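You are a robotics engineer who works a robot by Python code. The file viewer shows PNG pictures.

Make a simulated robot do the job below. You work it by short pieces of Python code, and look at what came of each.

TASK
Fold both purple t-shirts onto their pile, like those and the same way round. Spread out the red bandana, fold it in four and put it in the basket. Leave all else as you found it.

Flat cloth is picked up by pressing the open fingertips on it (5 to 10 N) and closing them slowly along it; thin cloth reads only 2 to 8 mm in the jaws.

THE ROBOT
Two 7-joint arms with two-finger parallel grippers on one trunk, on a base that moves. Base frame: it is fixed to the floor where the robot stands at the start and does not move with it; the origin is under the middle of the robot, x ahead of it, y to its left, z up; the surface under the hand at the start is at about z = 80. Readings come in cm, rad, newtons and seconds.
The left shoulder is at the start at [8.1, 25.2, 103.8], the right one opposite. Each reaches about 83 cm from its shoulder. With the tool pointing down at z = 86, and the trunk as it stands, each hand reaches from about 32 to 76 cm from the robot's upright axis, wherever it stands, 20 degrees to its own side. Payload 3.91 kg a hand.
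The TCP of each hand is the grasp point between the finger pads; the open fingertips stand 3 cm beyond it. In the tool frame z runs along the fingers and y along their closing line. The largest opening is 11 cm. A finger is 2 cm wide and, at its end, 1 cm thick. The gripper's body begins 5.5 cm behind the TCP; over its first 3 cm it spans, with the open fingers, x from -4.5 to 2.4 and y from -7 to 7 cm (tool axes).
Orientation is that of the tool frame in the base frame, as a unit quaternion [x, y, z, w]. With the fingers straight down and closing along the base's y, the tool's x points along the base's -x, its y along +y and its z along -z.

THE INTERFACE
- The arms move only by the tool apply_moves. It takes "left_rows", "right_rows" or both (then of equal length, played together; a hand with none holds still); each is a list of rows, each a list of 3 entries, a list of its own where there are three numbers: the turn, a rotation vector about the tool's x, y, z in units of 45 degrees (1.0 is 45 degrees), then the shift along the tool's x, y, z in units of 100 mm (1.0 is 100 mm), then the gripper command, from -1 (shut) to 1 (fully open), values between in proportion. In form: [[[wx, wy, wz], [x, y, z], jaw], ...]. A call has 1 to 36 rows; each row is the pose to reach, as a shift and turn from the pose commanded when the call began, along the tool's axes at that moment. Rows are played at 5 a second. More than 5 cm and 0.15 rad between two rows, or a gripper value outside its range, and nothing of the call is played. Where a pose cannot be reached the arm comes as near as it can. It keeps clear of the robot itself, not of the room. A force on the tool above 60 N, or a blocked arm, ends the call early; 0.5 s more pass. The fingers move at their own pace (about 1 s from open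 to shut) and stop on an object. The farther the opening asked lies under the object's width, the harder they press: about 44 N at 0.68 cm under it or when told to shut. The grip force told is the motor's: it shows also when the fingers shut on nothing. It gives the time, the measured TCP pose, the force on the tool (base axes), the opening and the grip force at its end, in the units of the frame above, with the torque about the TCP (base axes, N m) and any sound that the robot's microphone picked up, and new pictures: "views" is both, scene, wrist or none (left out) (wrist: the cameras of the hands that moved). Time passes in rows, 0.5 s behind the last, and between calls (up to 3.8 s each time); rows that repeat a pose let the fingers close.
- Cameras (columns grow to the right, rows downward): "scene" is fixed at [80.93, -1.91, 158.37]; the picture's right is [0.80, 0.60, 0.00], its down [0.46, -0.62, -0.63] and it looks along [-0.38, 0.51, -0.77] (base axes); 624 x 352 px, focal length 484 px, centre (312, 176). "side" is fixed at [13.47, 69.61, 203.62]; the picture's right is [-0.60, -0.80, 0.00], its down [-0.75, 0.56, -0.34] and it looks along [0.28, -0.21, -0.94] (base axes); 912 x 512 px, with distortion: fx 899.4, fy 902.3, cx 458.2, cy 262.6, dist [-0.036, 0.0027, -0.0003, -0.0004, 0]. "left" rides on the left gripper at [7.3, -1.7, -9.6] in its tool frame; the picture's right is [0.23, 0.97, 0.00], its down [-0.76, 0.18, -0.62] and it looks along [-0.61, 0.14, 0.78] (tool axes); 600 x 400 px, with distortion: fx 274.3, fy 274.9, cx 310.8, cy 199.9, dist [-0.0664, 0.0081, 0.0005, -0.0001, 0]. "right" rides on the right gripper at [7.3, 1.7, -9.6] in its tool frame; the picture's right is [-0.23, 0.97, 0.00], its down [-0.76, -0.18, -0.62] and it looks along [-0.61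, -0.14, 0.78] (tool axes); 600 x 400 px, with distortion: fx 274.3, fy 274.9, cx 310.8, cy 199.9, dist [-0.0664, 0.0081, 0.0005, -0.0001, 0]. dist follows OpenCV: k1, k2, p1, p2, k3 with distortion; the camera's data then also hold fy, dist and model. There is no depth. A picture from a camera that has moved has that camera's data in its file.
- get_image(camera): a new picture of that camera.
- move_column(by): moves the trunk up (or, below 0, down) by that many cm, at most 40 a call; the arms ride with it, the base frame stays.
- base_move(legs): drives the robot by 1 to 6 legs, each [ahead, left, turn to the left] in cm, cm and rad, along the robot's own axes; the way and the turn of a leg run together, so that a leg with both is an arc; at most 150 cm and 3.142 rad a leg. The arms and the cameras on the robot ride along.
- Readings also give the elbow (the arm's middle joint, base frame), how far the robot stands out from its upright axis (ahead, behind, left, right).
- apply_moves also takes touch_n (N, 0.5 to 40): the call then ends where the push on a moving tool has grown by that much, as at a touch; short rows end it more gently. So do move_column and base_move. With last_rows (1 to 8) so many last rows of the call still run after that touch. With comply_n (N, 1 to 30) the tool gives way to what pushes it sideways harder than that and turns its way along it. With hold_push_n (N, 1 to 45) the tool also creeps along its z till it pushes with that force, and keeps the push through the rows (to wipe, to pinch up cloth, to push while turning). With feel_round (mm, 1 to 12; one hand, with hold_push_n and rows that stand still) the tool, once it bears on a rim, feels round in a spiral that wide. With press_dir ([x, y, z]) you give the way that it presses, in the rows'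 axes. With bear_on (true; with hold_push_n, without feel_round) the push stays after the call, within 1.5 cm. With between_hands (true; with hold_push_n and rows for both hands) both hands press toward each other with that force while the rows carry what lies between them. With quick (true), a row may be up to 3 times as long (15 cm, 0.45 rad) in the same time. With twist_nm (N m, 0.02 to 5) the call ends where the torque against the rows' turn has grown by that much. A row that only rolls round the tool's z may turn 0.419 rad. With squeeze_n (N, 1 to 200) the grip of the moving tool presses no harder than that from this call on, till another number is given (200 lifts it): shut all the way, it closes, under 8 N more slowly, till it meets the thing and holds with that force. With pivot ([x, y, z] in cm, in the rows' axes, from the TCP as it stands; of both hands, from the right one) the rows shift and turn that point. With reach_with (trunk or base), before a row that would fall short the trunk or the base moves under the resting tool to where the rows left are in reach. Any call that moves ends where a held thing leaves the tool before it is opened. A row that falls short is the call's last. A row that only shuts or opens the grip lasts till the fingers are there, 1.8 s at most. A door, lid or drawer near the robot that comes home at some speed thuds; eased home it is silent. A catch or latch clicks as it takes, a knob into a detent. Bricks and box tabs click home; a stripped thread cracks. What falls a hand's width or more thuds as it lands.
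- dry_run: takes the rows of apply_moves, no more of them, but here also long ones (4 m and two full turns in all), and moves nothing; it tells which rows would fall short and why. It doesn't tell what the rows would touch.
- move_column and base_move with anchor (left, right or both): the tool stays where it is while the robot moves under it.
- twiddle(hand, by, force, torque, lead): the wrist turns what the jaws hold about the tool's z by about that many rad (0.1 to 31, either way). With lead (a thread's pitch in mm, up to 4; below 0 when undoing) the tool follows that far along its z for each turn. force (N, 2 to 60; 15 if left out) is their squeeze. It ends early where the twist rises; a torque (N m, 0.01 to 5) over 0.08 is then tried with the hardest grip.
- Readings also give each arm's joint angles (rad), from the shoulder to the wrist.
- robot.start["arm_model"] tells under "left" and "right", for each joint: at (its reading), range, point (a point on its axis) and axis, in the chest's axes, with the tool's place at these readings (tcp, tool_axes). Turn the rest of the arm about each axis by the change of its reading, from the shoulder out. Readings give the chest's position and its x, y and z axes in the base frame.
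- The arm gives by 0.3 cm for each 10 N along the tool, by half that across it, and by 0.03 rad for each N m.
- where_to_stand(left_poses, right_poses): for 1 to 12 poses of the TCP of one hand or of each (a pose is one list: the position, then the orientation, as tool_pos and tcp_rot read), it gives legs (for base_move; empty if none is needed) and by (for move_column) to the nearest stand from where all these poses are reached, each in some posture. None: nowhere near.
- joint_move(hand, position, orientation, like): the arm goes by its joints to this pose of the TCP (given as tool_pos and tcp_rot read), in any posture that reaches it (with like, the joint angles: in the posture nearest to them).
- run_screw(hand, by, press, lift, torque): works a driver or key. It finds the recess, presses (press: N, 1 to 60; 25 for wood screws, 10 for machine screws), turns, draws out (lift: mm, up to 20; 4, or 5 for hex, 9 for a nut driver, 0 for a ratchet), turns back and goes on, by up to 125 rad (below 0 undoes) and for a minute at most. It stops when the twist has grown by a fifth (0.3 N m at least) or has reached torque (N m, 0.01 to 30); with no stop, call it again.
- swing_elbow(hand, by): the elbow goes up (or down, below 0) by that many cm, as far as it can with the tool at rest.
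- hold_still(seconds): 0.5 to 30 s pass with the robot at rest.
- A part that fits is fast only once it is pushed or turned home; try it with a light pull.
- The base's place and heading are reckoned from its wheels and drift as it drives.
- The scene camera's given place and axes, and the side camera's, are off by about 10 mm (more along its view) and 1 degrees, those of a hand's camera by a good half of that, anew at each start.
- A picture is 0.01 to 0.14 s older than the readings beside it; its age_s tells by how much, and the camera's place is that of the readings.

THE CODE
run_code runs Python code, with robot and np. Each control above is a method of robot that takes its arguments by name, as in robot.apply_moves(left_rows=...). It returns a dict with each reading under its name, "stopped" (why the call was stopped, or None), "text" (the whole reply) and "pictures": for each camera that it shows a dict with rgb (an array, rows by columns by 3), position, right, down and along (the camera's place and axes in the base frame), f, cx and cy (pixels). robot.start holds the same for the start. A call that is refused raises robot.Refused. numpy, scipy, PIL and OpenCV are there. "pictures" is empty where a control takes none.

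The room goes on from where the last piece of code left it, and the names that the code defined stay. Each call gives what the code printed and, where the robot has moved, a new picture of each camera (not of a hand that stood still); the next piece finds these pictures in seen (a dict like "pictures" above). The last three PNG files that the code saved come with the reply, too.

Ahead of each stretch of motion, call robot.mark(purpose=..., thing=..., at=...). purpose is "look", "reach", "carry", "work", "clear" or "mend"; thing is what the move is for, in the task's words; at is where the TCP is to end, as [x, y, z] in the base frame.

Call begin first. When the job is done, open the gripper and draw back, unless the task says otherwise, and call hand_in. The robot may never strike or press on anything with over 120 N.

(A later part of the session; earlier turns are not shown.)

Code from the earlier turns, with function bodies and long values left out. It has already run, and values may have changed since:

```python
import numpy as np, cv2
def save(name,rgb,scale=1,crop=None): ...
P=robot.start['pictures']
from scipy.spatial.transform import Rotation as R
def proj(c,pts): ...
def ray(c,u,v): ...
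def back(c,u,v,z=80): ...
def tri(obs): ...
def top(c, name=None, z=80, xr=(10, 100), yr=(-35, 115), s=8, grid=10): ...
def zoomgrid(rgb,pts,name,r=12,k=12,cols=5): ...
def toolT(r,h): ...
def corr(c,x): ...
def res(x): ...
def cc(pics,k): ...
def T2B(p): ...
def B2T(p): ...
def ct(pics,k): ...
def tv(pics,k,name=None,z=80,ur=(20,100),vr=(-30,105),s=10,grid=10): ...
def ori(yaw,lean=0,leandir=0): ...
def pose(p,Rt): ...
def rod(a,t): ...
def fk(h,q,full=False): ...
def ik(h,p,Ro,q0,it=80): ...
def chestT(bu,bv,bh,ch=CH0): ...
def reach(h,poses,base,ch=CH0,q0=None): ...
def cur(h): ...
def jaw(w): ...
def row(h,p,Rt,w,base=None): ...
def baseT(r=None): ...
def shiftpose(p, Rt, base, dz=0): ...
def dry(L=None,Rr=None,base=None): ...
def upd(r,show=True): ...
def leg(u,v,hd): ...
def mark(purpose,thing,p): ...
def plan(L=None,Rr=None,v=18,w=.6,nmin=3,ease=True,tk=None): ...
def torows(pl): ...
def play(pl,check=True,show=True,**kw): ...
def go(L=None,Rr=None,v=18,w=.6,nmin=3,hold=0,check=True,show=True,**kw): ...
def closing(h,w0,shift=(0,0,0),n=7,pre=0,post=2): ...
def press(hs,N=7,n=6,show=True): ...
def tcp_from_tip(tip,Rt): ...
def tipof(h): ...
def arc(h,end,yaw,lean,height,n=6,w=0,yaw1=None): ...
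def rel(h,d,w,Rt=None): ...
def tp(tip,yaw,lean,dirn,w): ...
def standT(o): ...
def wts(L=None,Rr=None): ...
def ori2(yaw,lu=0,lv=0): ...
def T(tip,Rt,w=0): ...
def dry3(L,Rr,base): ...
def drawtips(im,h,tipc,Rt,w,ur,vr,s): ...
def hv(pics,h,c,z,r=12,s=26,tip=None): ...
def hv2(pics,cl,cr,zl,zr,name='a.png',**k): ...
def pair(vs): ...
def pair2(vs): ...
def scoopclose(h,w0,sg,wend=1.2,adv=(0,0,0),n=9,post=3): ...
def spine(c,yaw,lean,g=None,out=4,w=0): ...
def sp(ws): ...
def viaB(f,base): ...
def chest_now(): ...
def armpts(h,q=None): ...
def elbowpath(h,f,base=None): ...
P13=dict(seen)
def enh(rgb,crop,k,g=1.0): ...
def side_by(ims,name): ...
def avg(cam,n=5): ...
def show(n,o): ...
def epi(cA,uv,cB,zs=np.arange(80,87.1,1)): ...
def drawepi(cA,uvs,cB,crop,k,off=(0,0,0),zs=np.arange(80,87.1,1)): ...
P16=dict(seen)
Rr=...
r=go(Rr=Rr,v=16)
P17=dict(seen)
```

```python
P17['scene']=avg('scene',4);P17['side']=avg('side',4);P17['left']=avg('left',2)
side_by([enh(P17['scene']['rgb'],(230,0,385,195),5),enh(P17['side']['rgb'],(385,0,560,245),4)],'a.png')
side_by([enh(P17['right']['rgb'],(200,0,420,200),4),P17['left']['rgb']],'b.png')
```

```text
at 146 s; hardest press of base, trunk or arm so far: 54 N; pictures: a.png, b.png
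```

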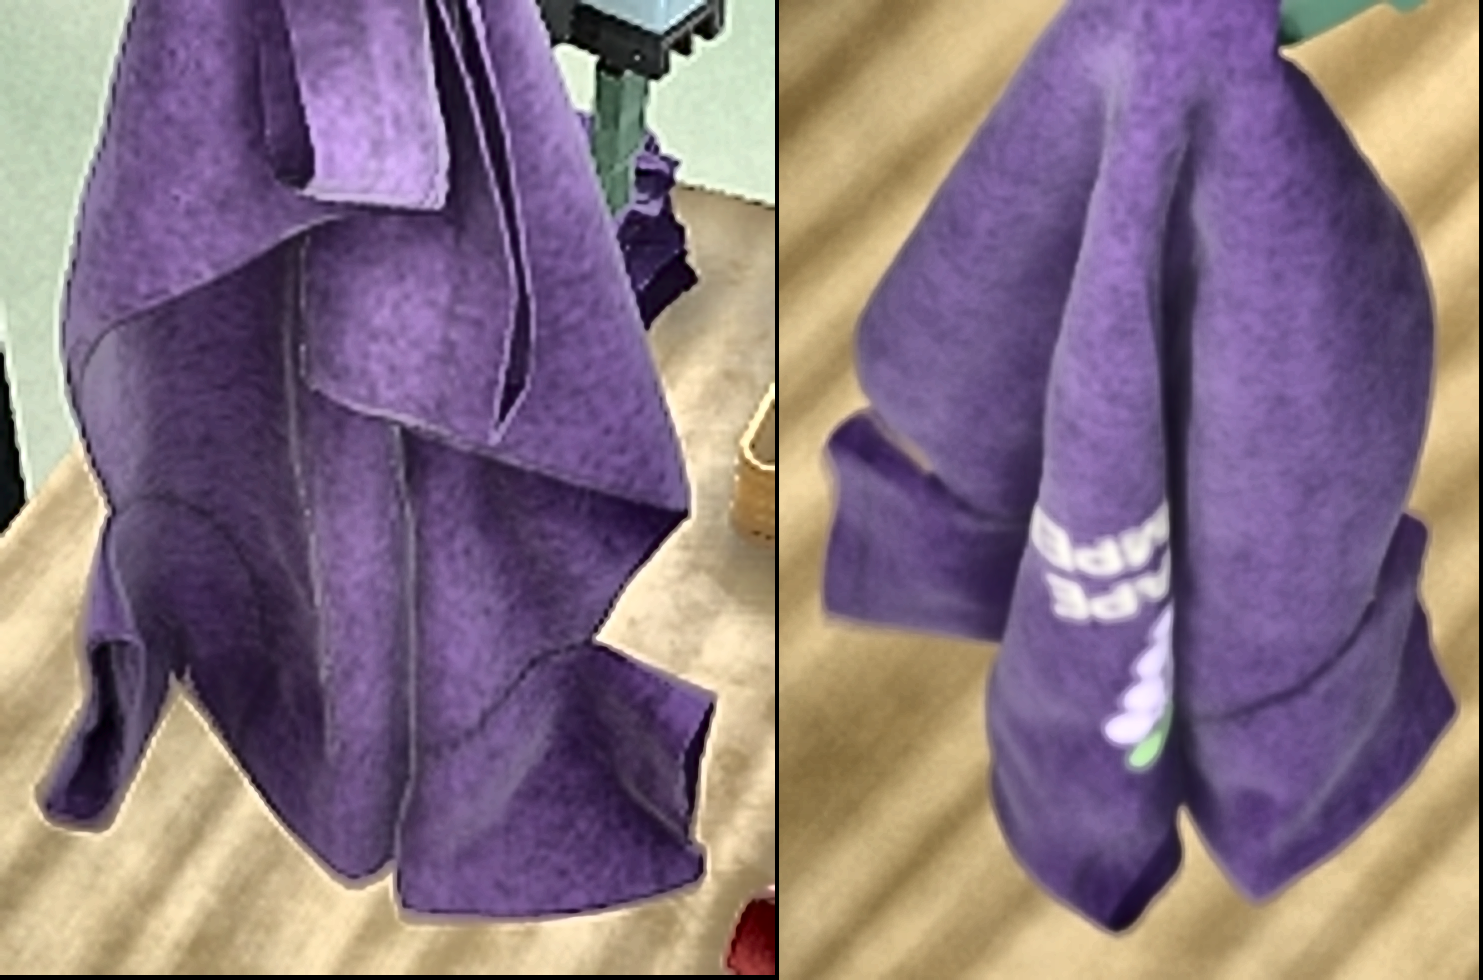

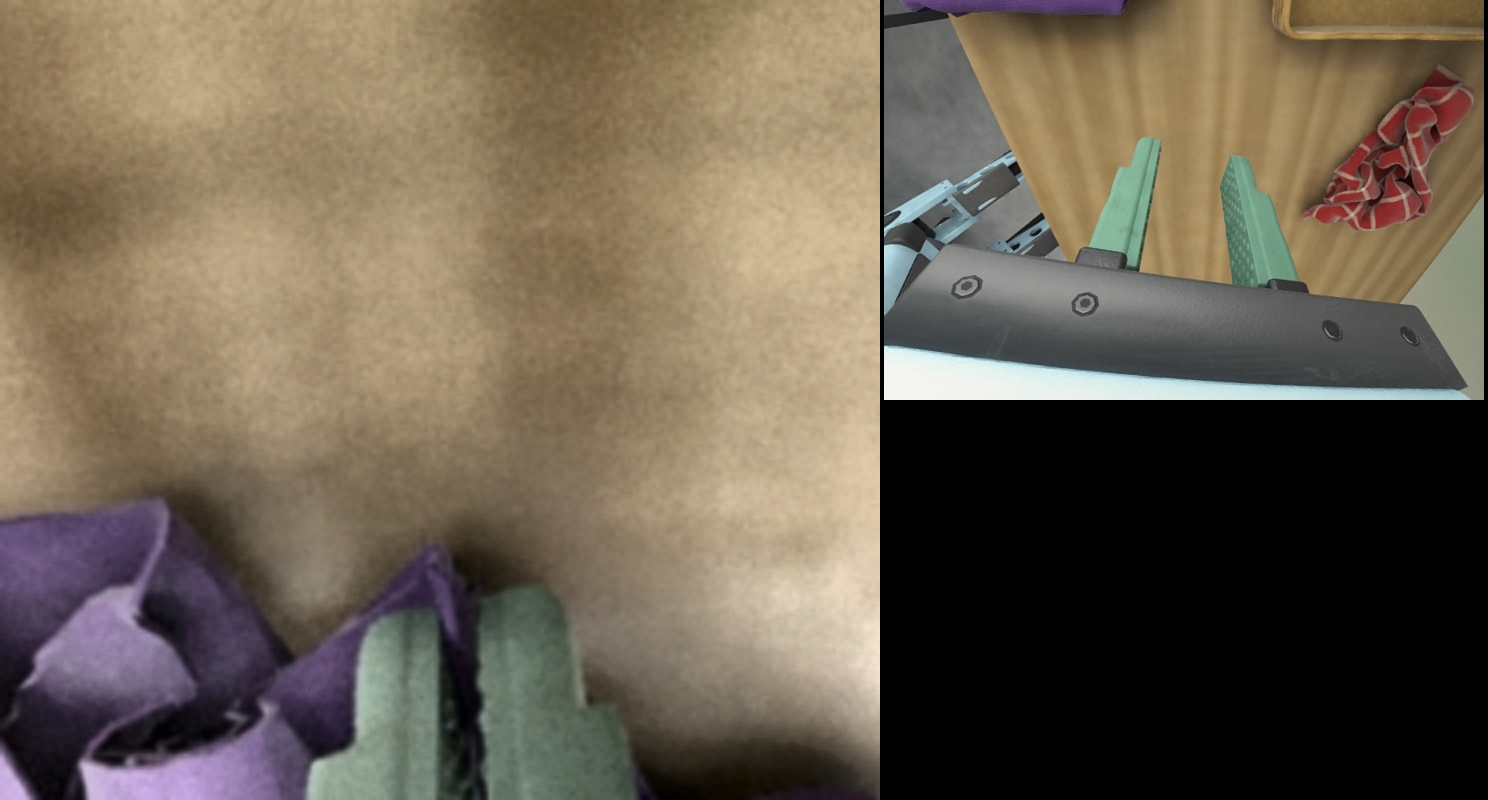

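```python
P17=dict(seen);P17['scene']=avg('scene',2);P17['side']=avg('side',2)
Cs=ct(P17,'scene');Sn=ct(P17,'side')
def sc(x,y):return (Cs,230+x/5,y/5)
def sd(x,y):return (Sn,385+(x-779)/4,y/4)
show('far cuff low',[sc(703,865),sd(828,615)]);show('far cuff up',[sc(715,697),sd(830,440)])
show('far armpit',[sc(595,640),sd(935,475)])
show('near cuff low',[sc(60,815),sd(1455,708)]);show('near cuff up',[sc(110,640),sd(1420,522)]);show('near armpit',[sc(110,512),sd(1372,603)])
show('near shoulder',[sc(178,675),sd(1260,900)]);show('neck',[sc(350,885),sd(1115,930)])
print(tipof('right'))
```

```text
far cuff low [ 67.8  27.9 100.3] [0.37 0.37]
far cuff up [ 67.9  26.6 109.3] [0.13 0.13]
far armpit [ 64.3  26.1 110.6] [0.18 0.18]
near cuff low [ 49.7  19.3 103.6] [0.37 0.37]
near cuff up [ 52.3  19.2 112.1] [0.42 0.42]
near armpit [ 51.1  22.6 113.6] [0.04 0.04]
near shoulder [ 50.2  27.4 102.4] [0.16 0.16]
neck [55.5 28.1 93.2] [0.22 0.22]
[ 57.15010893  23.01175345 135.78680288]
at 146 s; hardest press of base, trunk or arm so far: 54 N; pictures: none, as the robot has not moved
```

```python
Rz=R.from_euler('z',-18,degrees=True)
Rr=[T((57,5,132),R.from_euler('z',-12,degrees=True)*ori2(70,-28,-45)),T((56.5,-12,126),Rz*ori2(70,-22,-38)),T((56.5,-12,122),Rz*ori2(70,-20,-33)),T((56.5,-4,115),Rz*ori2(70,-14,-22)),T((56.5,11,101),Rz*ori2(70,-5,-6)),T((56.5,25,88.5),Rz*ori2(70,0,4)),T((56.5,33,83.5),Rz*ori2(70,0,8))]
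print(elbowpath('right',Rr))
mark('work','crumpled purple t-shirt',(56.5,33,86.5))
r=go(Rr=Rr,v=17)
```

```text
[([35.0, -23.0, 121.0], 0.0), ([28.0, -28.0, 117.0], 0.0), ([27.0, -29.0, 116.0], 0.0), ([31.0, -27.0, 116.0], 0.0), ([42.0, -17.0, 114.0], 0.0), ([47.0, -3.0, 109.0], 0.0), ([47.0, 7.0, 107.0], 0.0)]
t=152.6 stopped=None base=[3.8, 25.4, 9.4]
 left: [49.99, 62.89, 102.06] w=3.37 gf=0.1 F=[-0.0, -0.2, 0.0] q=[2.08, 0.91, -1.36, 1.74, 1.63, -1.79, -1.15]
 right: [56.51, 33.51, 86.44] w=0.33 gf=43.4 F=[0.2, -0.6, 0.1] q=[1.87, 0.1, -1.54, 1.27, 1.41, -1.66, 0.43]
  > right joints allow a turn about the tool's z of: [2.618, -3.316]
  > hardest press of base, trunk or arm so far: 54 N
  > stops so far: 1
at 153 s; hardest press of base, trunk or arm so far: 54 N; pictures: scene, right, side
```

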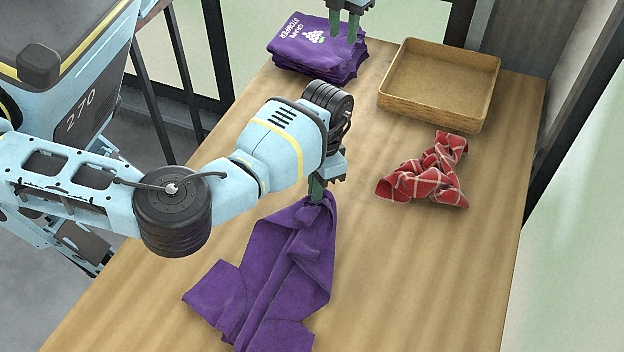

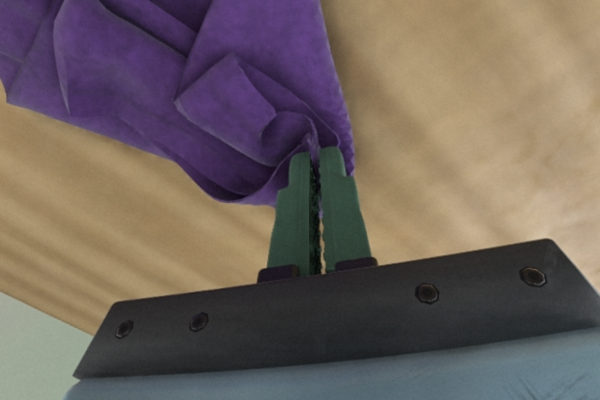

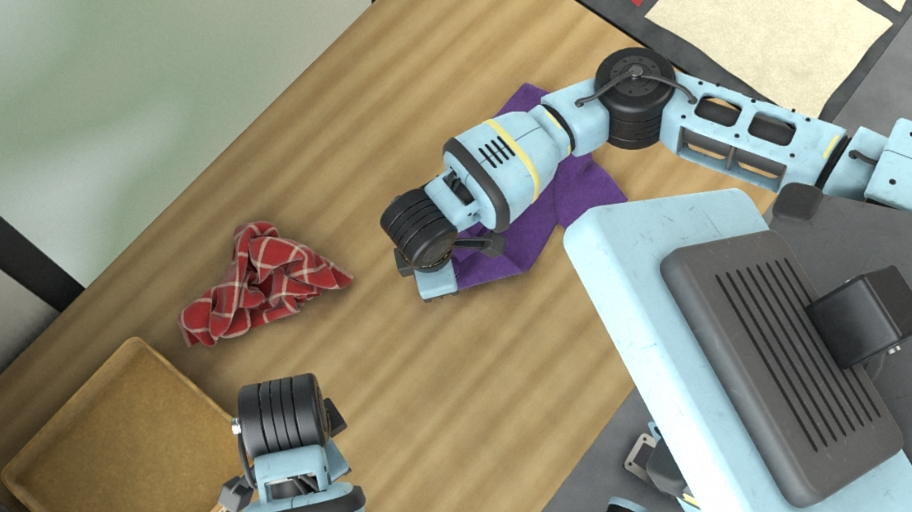

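```python
P18=dict(seen);P18['scene']=avg('scene',4);P18['right']=avg('right',3)
def clahe(im,c=2.5):
    lab=cv2.cvtColor(im,cv2.COLOR_RGB2LAB);lab[...,0]=cv2.createCLAHE(c,(3,3)).apply(lab[...,0]);return cv2.cvtColor(lab,cv2.COLOR_LAB2RGB)
def tve(pics,k,name=None,**kw):
    p=dict(pics);c=dict(p[k]);c['rgb']=clahe(c['rgb']);p[k]=c;return tv(p,k,name,**kw)
tve(P18,'scene','a.png',z=81.5,ur=(35,75),vr=(-10,40),s=24,grid=5)
side_by([enh(P18['right']['rgb'],(0,0,380,230),4)],'b.png')
```

```text
at 153 s; hardest press of base, trunk or arm so far: 54 N; pictures: a.png, b.png
```

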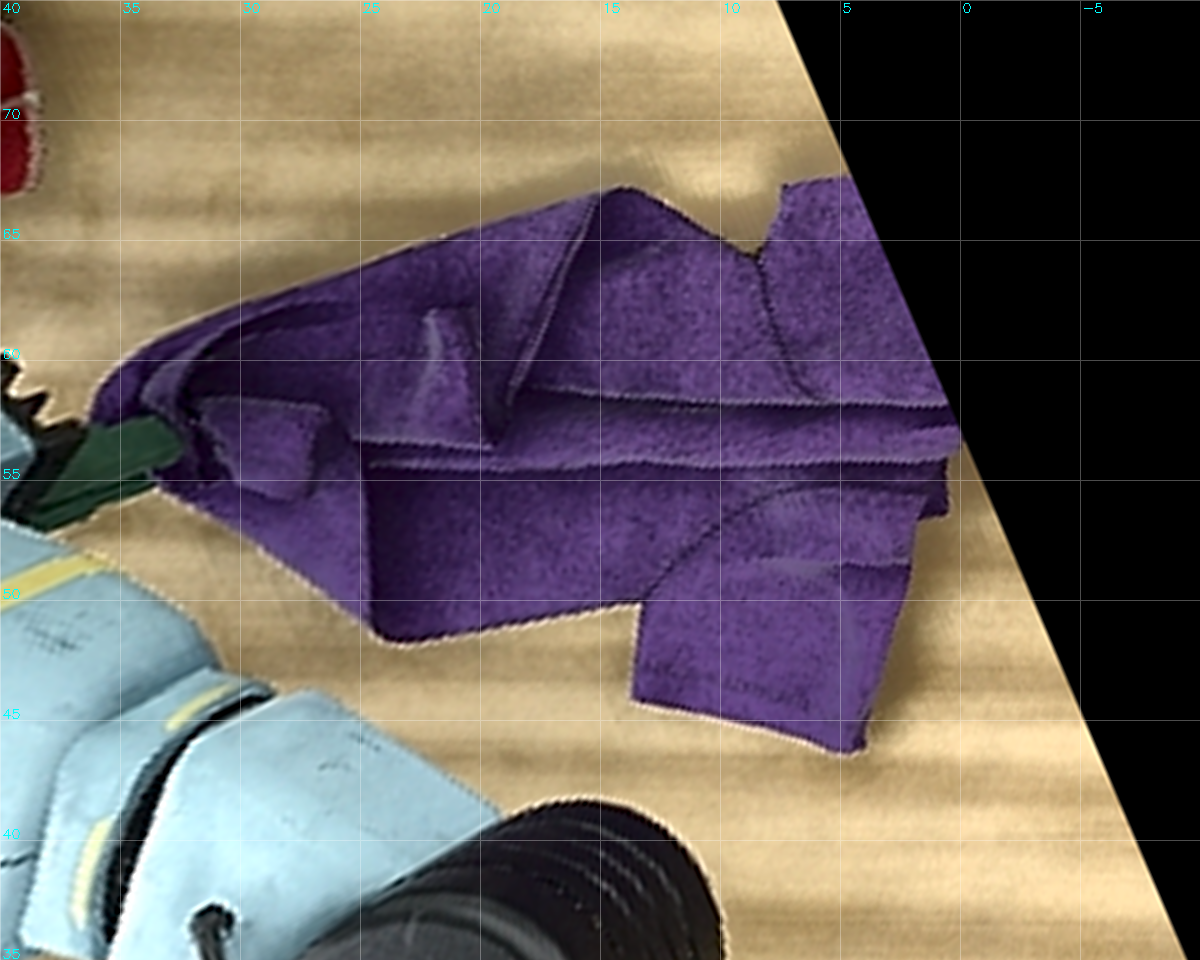

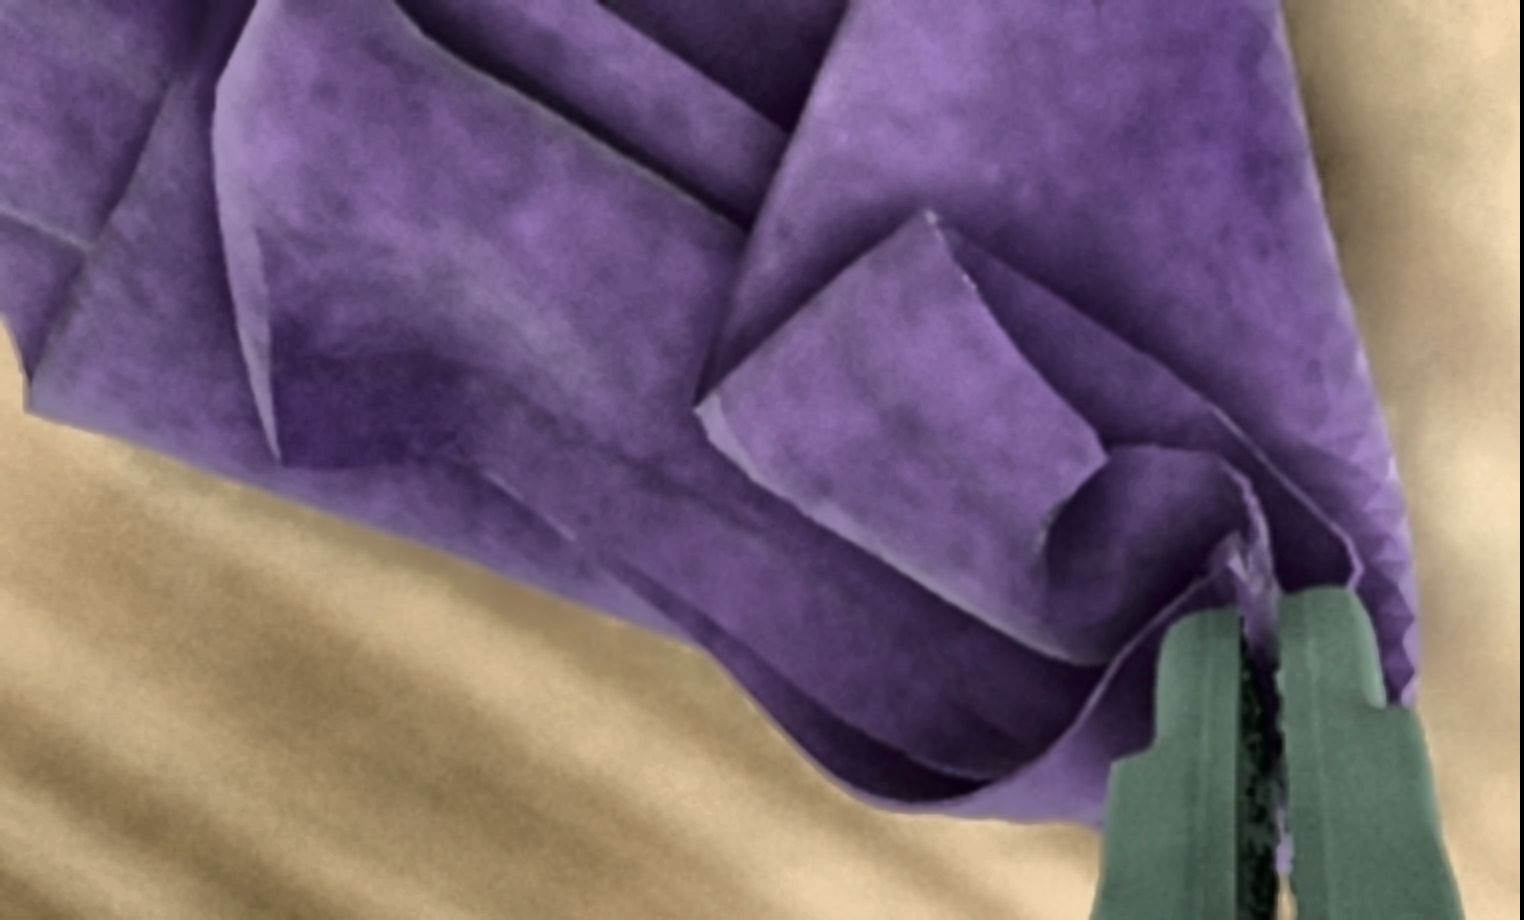

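```python
def drawpt(c,pts): return proj(c,pts).round(0).tolist()
print('other table corner',tri([(ct(P,'scene'),130,31),(ct(P13,'left'),22,196)]))
for B in[(11,33,-20),(9,33,-22)]:
    L=[T((60,45,95),ori2(-100)),T((64,22,86),ori2(-130)),T((62,21,81.5),ori2(-130)),T((68,23,90),ori2(-130)),T((68,23,90),ori2(-130)),T((73,25,100),ori2(-130,-10)),T((73,34,82),ori2(-130,-10))]
    Rr=[T((48,25,92),ori2(50)),T((44,18,92),ori2(50)),T((44,18,92),ori2(50)),T((44,18,92),ori2(50)),T((54.5,27,82),ori2(50)),T((42,25,100),ori2(50,10)),T((42,34,82),ori2(50,10))]
    print(B,dry3(L,Rr,B))
for B in[(9,12,30)]:
    Rr=[T((60,25,95),ori2(90)),T((62,21,81.5),ori2(130)),T((69,21,90),ori2(130)),T((69,21,90),ori2(130)),T((73,25,100),ori2(130,-10)),T((73,34,82),ori2(130,-10))]
    L=[T((48,45,95),ori2(-70)),T((45,42,92),ori2(-50)),T((45,42,92),ori2(-50)),T((54.5,27,82),ori2(-50)),T((42,25,100),ori2(-50,10)),T((42,34,82),ori2(-50,10))]
    print(B,dry3(L,Rr,B))
```

```text
other table corner (array([-4.51402001, 61.15861865, 82.78298147]), [np.float64(4.552654472202747), np.float64(4.552654472202743)])
(11, 33, -20) every row is in reach
(9, 33, -22) every row is in reach
(9, 12, 30) every row is in reach
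at 153 s; hardest press of base, trunk or arm so far: 54 N; pictures: scene, side
```

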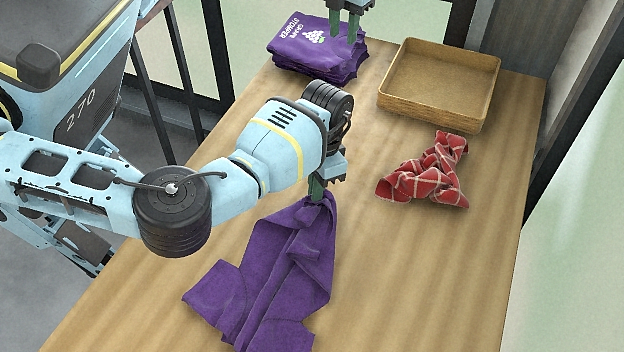

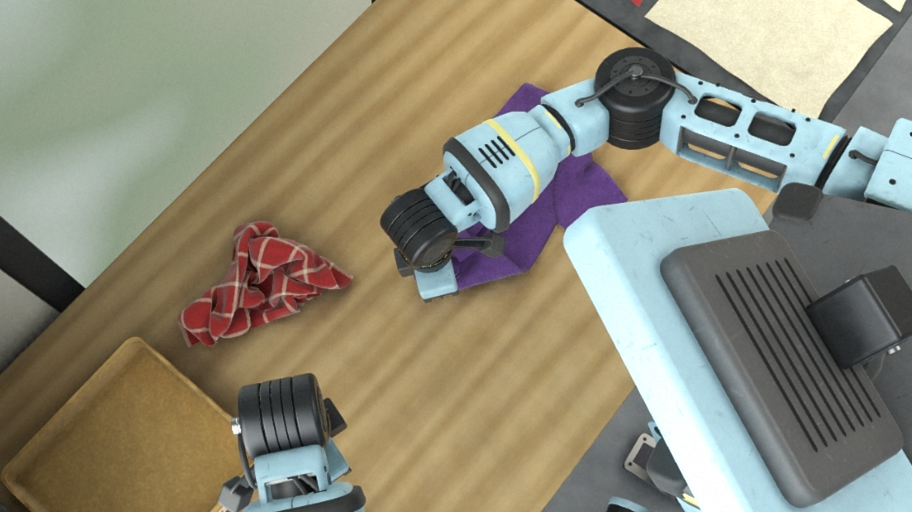

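```python
mark('clear','crumpled purple t-shirt',(45,33,95))
p,Rt=cur('right')
r=go(Rr=[(p,Rt,2.5),(p+[0,.5,4],Rt,3.2),T((50,33,91),ori2(60,-3,3),3.2),T((43,33,92),ori2(70,0,0),3.2)],v=13,show=False)
mark('reach','hem corners of the crumpled purple t-shirt',(62,22,88))
r=upd(robot.base_move(legs=[leg(12,31,-18)]))
r=go(L=[T((67,30,92),ori2(-125),3.2),T((63.5,23,88),ori2(-120),3.2)],v=15)
```

```text
t=157.3 stopped=None base=[12.8, 31.8, -18.2]
 left: [70.41, 43.1, 102.04] w=3.37 gf=0.0 F=[-0.4, -0.2, 0.3] q=[2.08, 0.91, -1.36, 1.74, 1.63, -1.79, -1.15]
 right: [50.39, 19.79, 95.07] w=3.2 gf=0.0 F=[0.1, 0.1, -0.1] q=[1.94, 0.22, -1.42, 1.9, 1.51, -1.73, 0.6]
  > hardest press of base, trunk or arm so far: 54 N
  > stops so far: 1
t=159.7 stopped=None base=[12.8, 31.8, -18.2]
 left: [63.54, 22.98, 90.97] w=3.37 gf=0.0 F=[-0.2, -0.3, 0.2] q=[1.92, 0.41, -1.48, 1.64, 1.46, -1.62, -0.55]
 right: [50.38, 19.81, 95.05] w=3.2 gf=0.1 F=[0.1, -0.0, 0.1] q=[1.94, 0.22, -1.42, 1.9, 1.51, -1.72, 0.6]
  > left joints allow a turn about the tool's z of: [2.443, -3.665]
  > hardest press of base, trunk or arm so far: 54 N
  > stops so far: 1
at 160 s; hardest press of base, trunk or arm so far: 54 N; pictures: scene, right, left, side
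```

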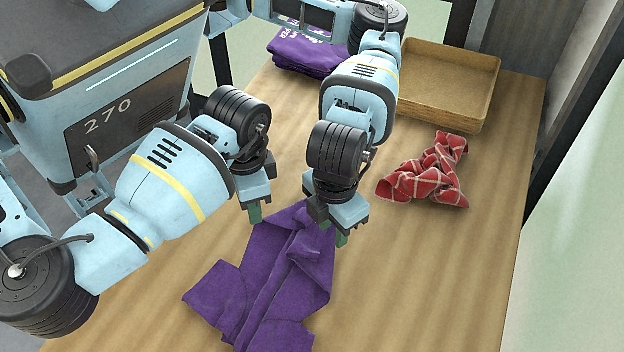

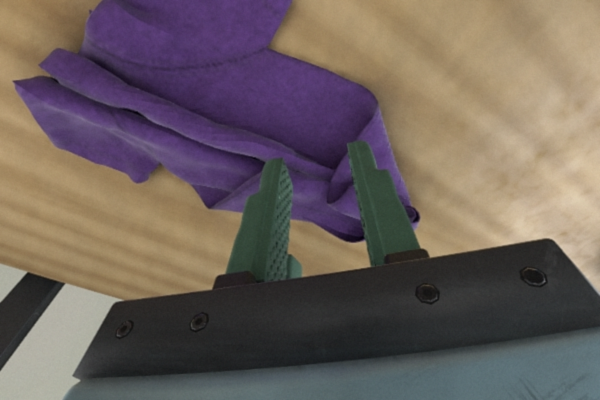

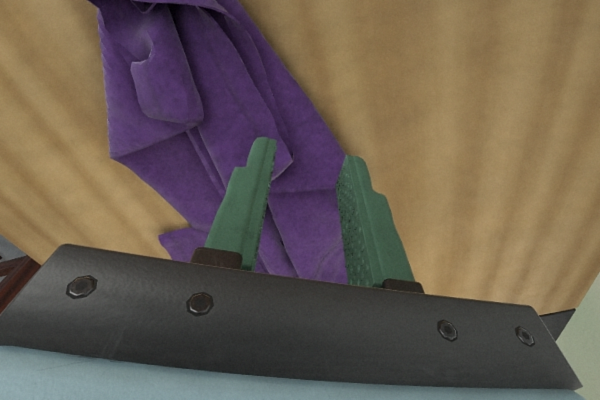

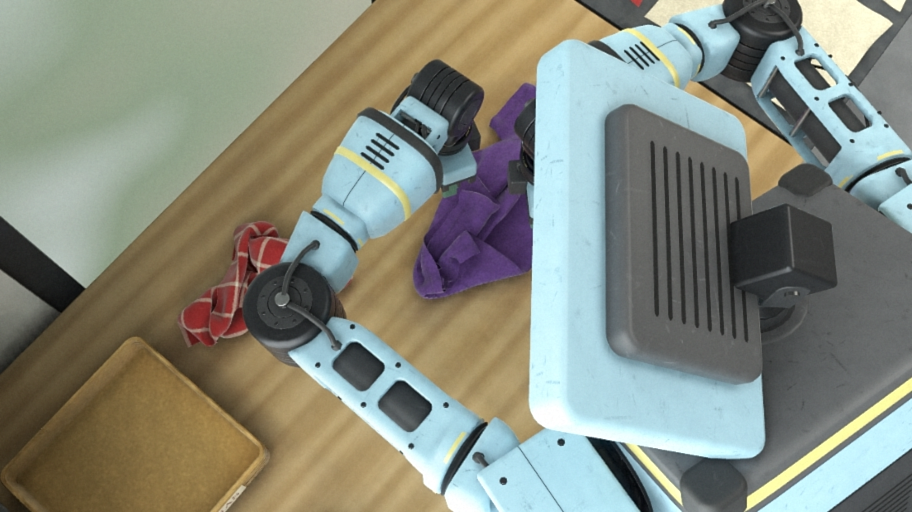

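```python
P19=dict(seen);P19['left']=avg('left',4);P19['side']=avg('side',3);P19['scene']=avg('scene',3)
side_by([enh(P19['left']['rgb'],(90,0,370,230),4.5)],'a.png')
side_by([enh(P19['side']['rgb'],(405,150,535,305),6),enh(P19['scene']['rgb'],(245,190,345,320),7)],'b.png')
tve(P19,'left','c.png',z=81.8,ur=(46,70),vr=(12,38),s=32,grid=2);
```

```text
at 160 s; hardest press of base, trunk or arm so far: 54 N; pictures: a.png, b.png, c.png
```

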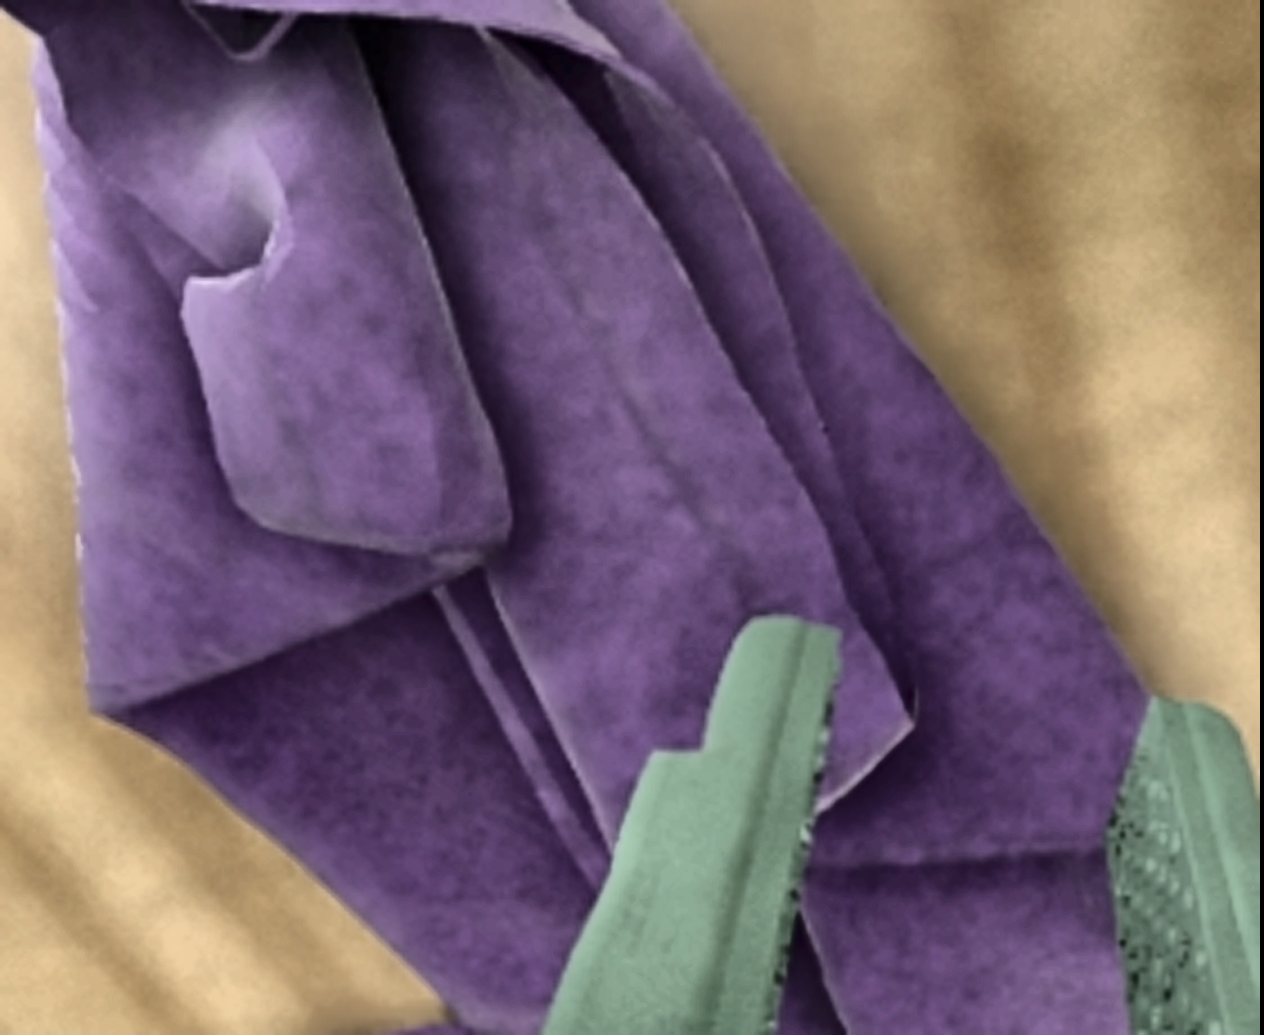

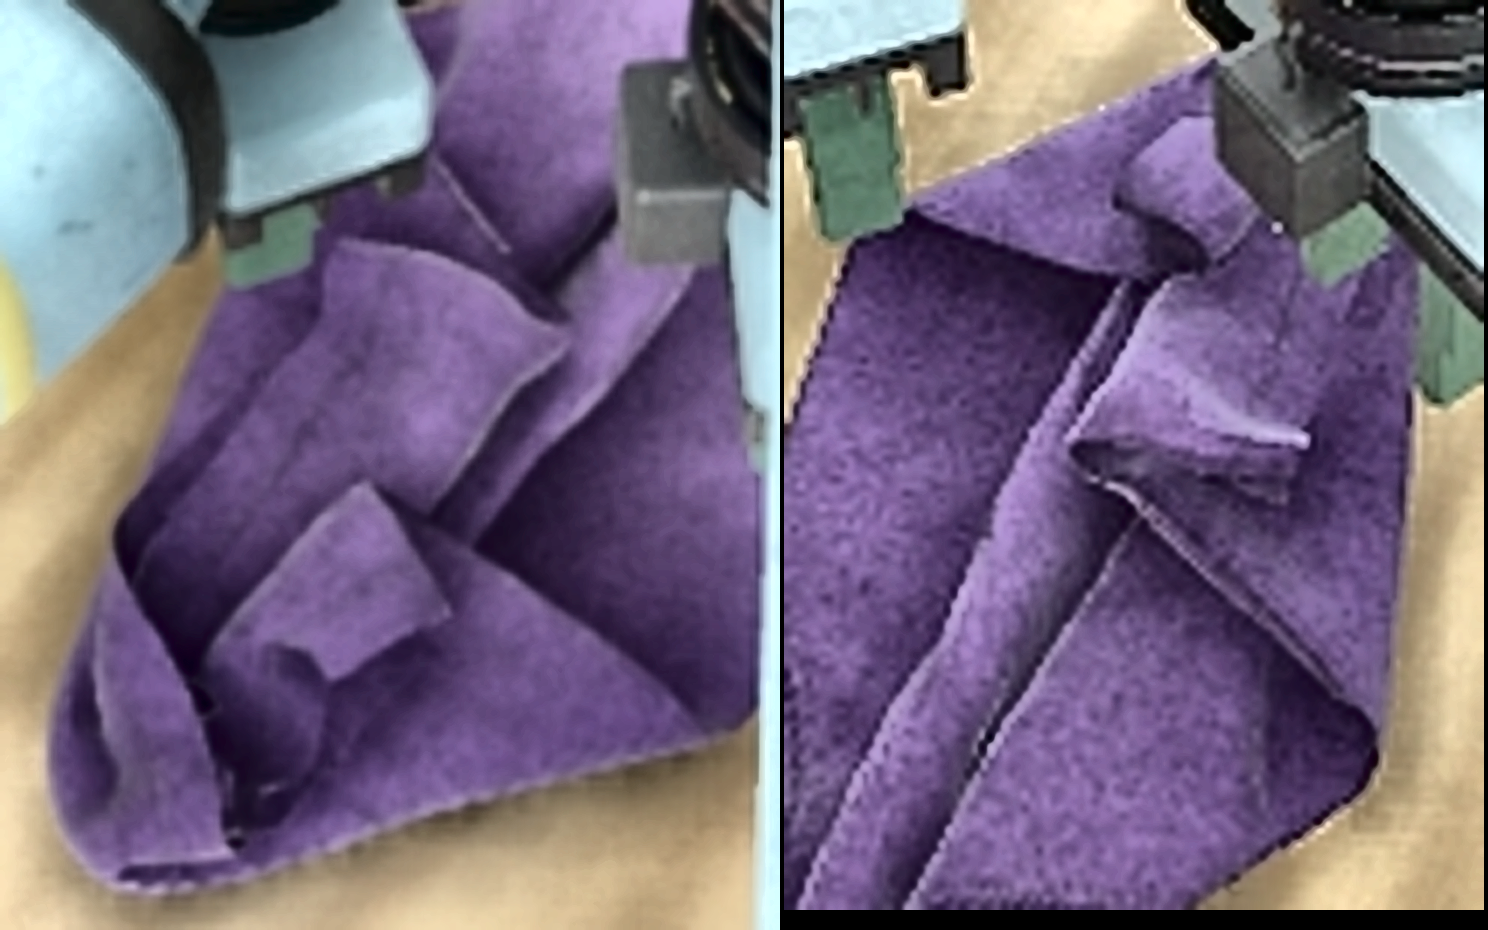

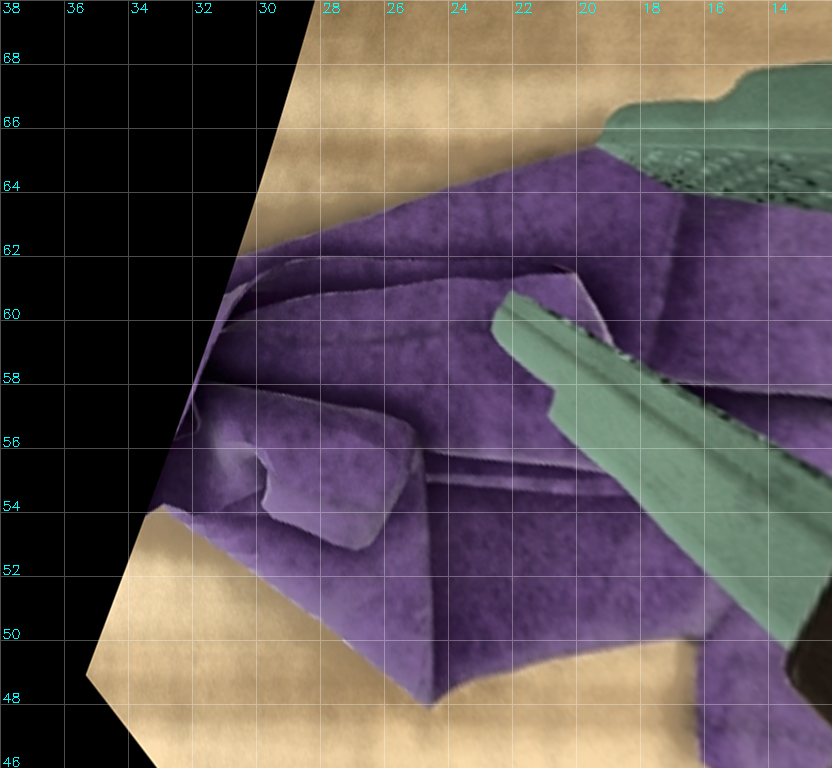

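```python
Lc=ct(P19,'left');Rc=ct(P19,'right');Sn=ct(P19,'side');Cs=ct(P19,'scene')
show('far corner fixed',[(Cs,319.7,252.9),(Sn,461.7,190)])
show('near corner fixed',[(Cs,293,219.3),(Sn,480.3,252)])
show('near flap fold',[(Cs,245+(1205-784)/7,190+262/7),(Sn,405+363/6,150+484/6)])
show('far flap fold',[(Cs,245+(1072-784)/7,190+440/7),(Sn,405+567/6,150+330/6)])
print('left view, far corner',[back(Lc,292.7,160,z).round(1).tolist() for z in(82,83,84)])
print('left view, near corner',[back(Lc,146.7,115.6,z).round(1).tolist() for z in(82,83,84)])
print('right view, near corner',[back(Rc,329,200,z).round(1).tolist() for z in(82,83,84)])
print('table-level points  left',back(Lc,110.5,158,80).round(1),back(Lc,159,235,80).round(1),' right',back(Rc,377,97,80.3).round(1),back(Rc,268,49,80.3).round(1),back(Rc,140,183,80.3).round(1),back(Rc,13,82,80.3).round(1))
print('fixed',back(Cs,256,222,80.5).round(1),back(Cs,239,267,80.2).round(1),back(Cs,219,258.5,80.2).round(1),back(Sn,526,82,80.2).round(1),back(Sn,490,122,80.2).round(1))
side_by([enh(P19['right']['rgb'],(180,130,430,260),5)],'a.png')
```

```text
far corner fixed [62.6 20.5 83.9] [0.15 0.15]
near corner fixed [54.8 25.9 82.7] [0.21 0.21]
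near flap fold [58.1 24.8 83.4] [0.06 0.06]
far flap fold [57.  18.5 83.2] [0.06 0.06]
left view, far corner [[61.6, 20.2, 82.0], [61.8, 20.8, 83.0], [62.1, 21.3, 84.0]]
left view, near corner [[53.1, 26.6, 82.0], [53.8, 26.8, 83.0], [54.5, 27.0, 84.0]]
right view, near corner [[58.6, 26.2, 82.0], [57.9, 25.8, 83.0], [57.3, 25.3, 84.0]]
table-level points  left [46.1 24.  80. ] [44.3 14.7 80. ]  right [47.9 24.7 80.3] [49.  14.9 80.3] [67.6  7.8 80.3] [61.8 -4.4 80.3]
fixed [47.9 24.  80.5] [49.5 14.1 80.2] [45.2 14.2 80.2] [67.4 -1.8 80.2] [67.4  7.4 80.2]
at 160 s; hardest press of base, trunk or arm so far: 54 N; pictures: a.png
```

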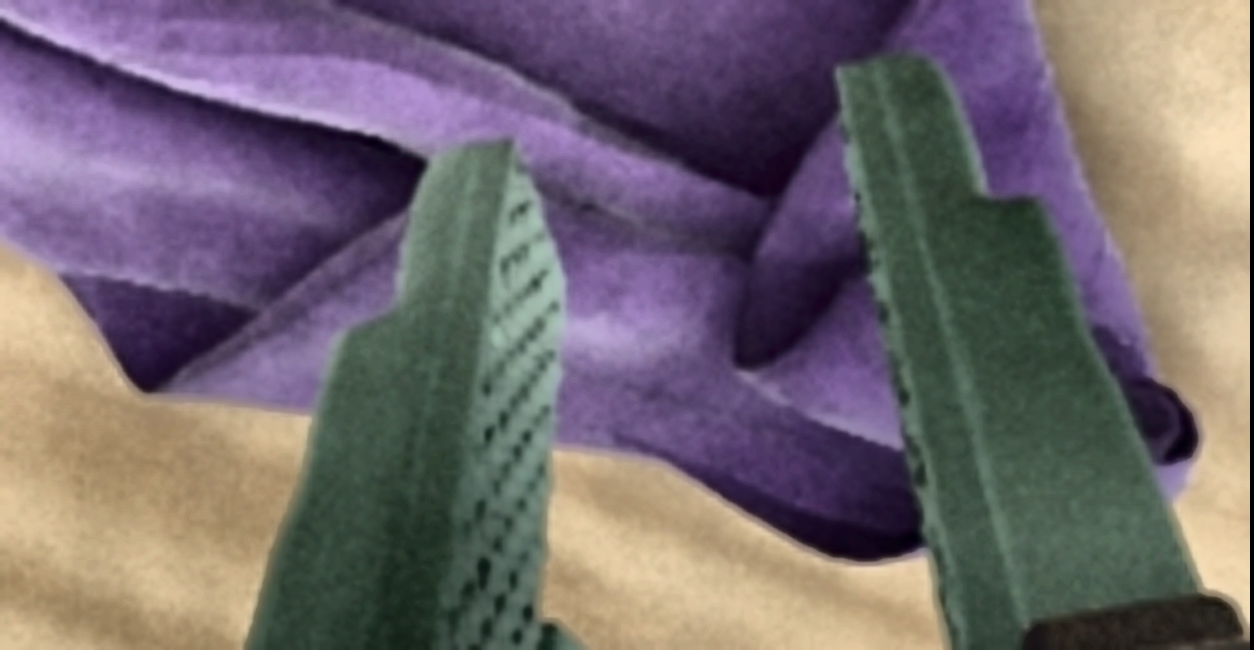

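```python
mark('reach','far hem corner of the crumpled purple t-shirt',(61.2,21,85.3))
r=go(L=[T((62,21.5,86),ori2(-160,3),3.6),T((61.3,20.9,85),ori2(-170,3),3.6),T((61.3,20.9,82.3),ori2(-170,3),3.6)],Rr=[T((46,24,91),ori2(60,-5),3.4),T((45,25,90.5),ori2(70,-6),3.4),T((45,25,90.5),ori2(70,-6),3.4)],v=9,hold=1)
```

```text
t=162.4 stopped=None base=[12.8, 31.8, -18.2]
 left: [61.43, 20.88, 85.33] w=3.37 gf=0.1 F=[-0.3, -0.0, 0.1] q=[1.84, 0.35, -1.55, 1.59, 1.43, -1.52, -1.41]
 right: [44.66, 25.0, 93.5] w=3.2 gf=0.0 F=[-0.1, -0.3, -0.2] q=[1.93, 0.12, -1.49, 2.09, 1.39, -1.69, 0.41]
  > left joints allow a turn about the tool's z of: [1.571, -4.538]
  > right joints allow a turn about the tool's z of: [2.618, -3.316]
  > hardest press of base, trunk or arm so far: 54 N
  > stops so far: 1
at 162 s; hardest press of base, trunk or arm so far: 54 N; pictures: scene, right, left, side
```

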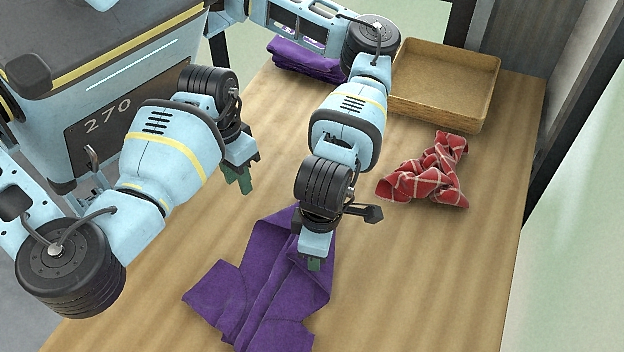

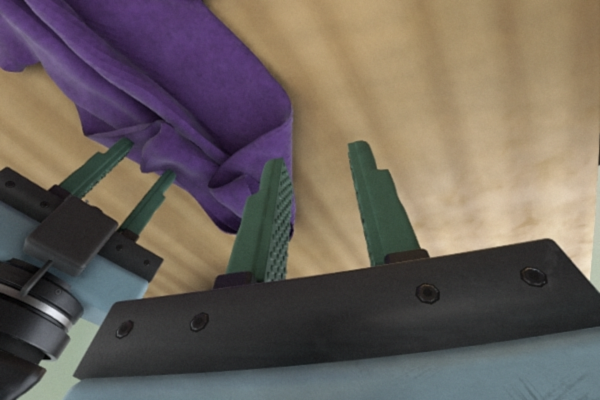

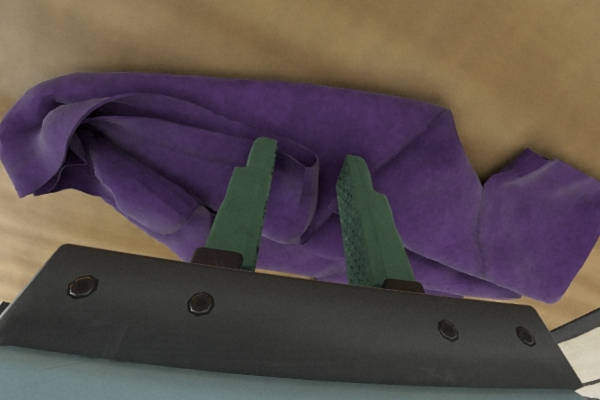

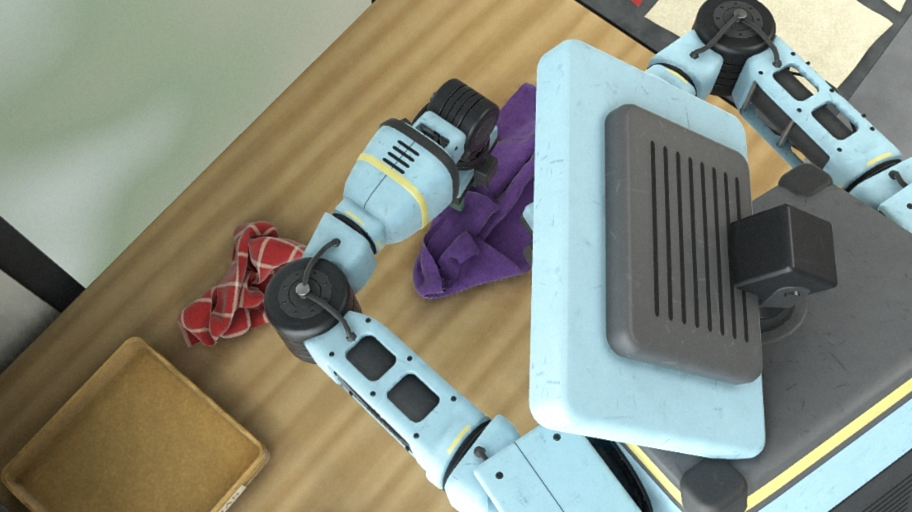

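```python
r=play({'left':closing('left',3.4,(0,0,0),n=5,post=3)},check=False)
if r['left_gripper_width']>.12:
    mark('work','far hem corner of the crumpled purple t-shirt',(71,28,91))
    r=go(L=[T((62,21.3,86),ori2(-165,3)),T((66,24,89),ori2(-135,0)),T((71,28,88.5),ori2(-105,0))],v=11)
```

```text
t=165.2 stopped=None base=[12.8, 31.8, -18.2]
 left: [61.42, 20.89, 85.34] w=0.23 gf=43.7 F=[-0.3, -0.0, 0.3] q=[1.84, 0.35, -1.55, 1.59, 1.43, -1.52, -1.41]
 right: [44.67, 25.0, 93.5] w=3.2 gf=0.1 F=[-0.1, -0.2, -0.2] q=[1.93, 0.12, -1.49, 2.09, 1.39, -1.69, 0.41]
  > left joints allow a turn about the tool's z of: [1.571, -4.538]
  > hardest press of base, trunk or arm so far: 54 N
  > stops so far: 1
t=168.2 stopped=None base=[12.8, 31.8, -18.2]
 left: [70.99, 28.04, 91.57] w=0.2 gf=43.1 F=[-0.3, -0.4, -0.3] q=[1.92, 0.5, -1.44, 1.49, 1.45, -1.62, -0.54]
 right: [44.67, 24.99, 93.5] w=3.2 gf=0.1 F=[-0.1, -0.2, -0.3] q=[1.93, 0.12, -1.49, 2.09, 1.39, -1.69, 0.41]
  > left joints allow a turn about the tool's z of: [2.443, -3.491]
  > hardest press of base, trunk or arm so far: 54 N
  > stops so far: 1
at 168 s; hardest press of base, trunk or arm so far: 54 N; pictures: scene, left, side
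```

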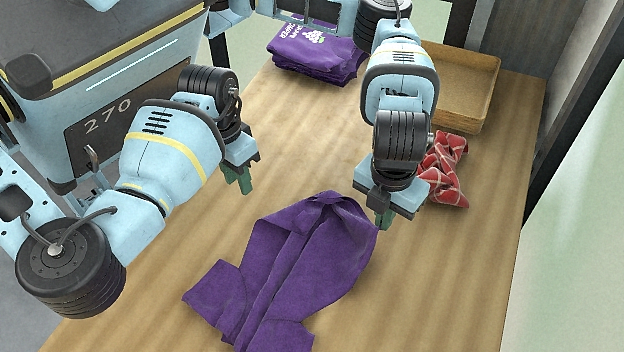

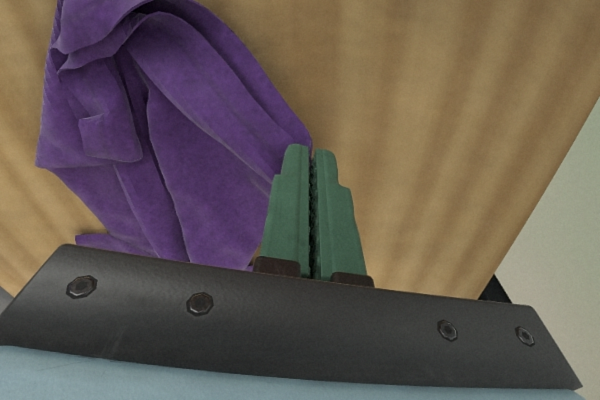

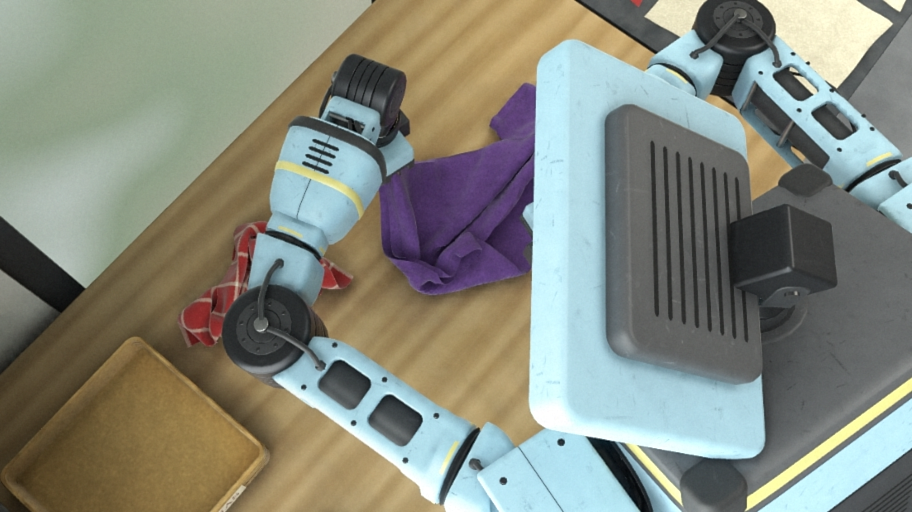

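```python
mark('reach','near hem corner of the crumpled purple t-shirt',(54.5,27.3,85.3))
r=go(Rr=[T((54,26.5,86.8),ori2(80,-6),3.4)],v=10)
```

```text
t=170.1 stopped=None base=[12.8, 31.8, -18.2]
 left: [70.97, 28.04, 91.57] w=0.2 gf=43.2 F=[0.0, -0.4, -0.2] q=[1.92, 0.5, -1.44, 1.49, 1.45, -1.62, -0.54]
 right: [53.72, 26.45, 89.74] w=3.2 gf=0.2 F=[-0.1, 0.0, -0.3] q=[1.9, 0.04, -1.55, 1.73, 1.32, -1.59, -0.03]
  > right joints allow a turn about the tool's z of: [3.142, -2.967]
  > hardest press of base, trunk or arm so far: 54 N
  > stops so far: 1
at 170 s; hardest press of base, trunk or arm so far: 54 N; pictures: scene, right, side
```

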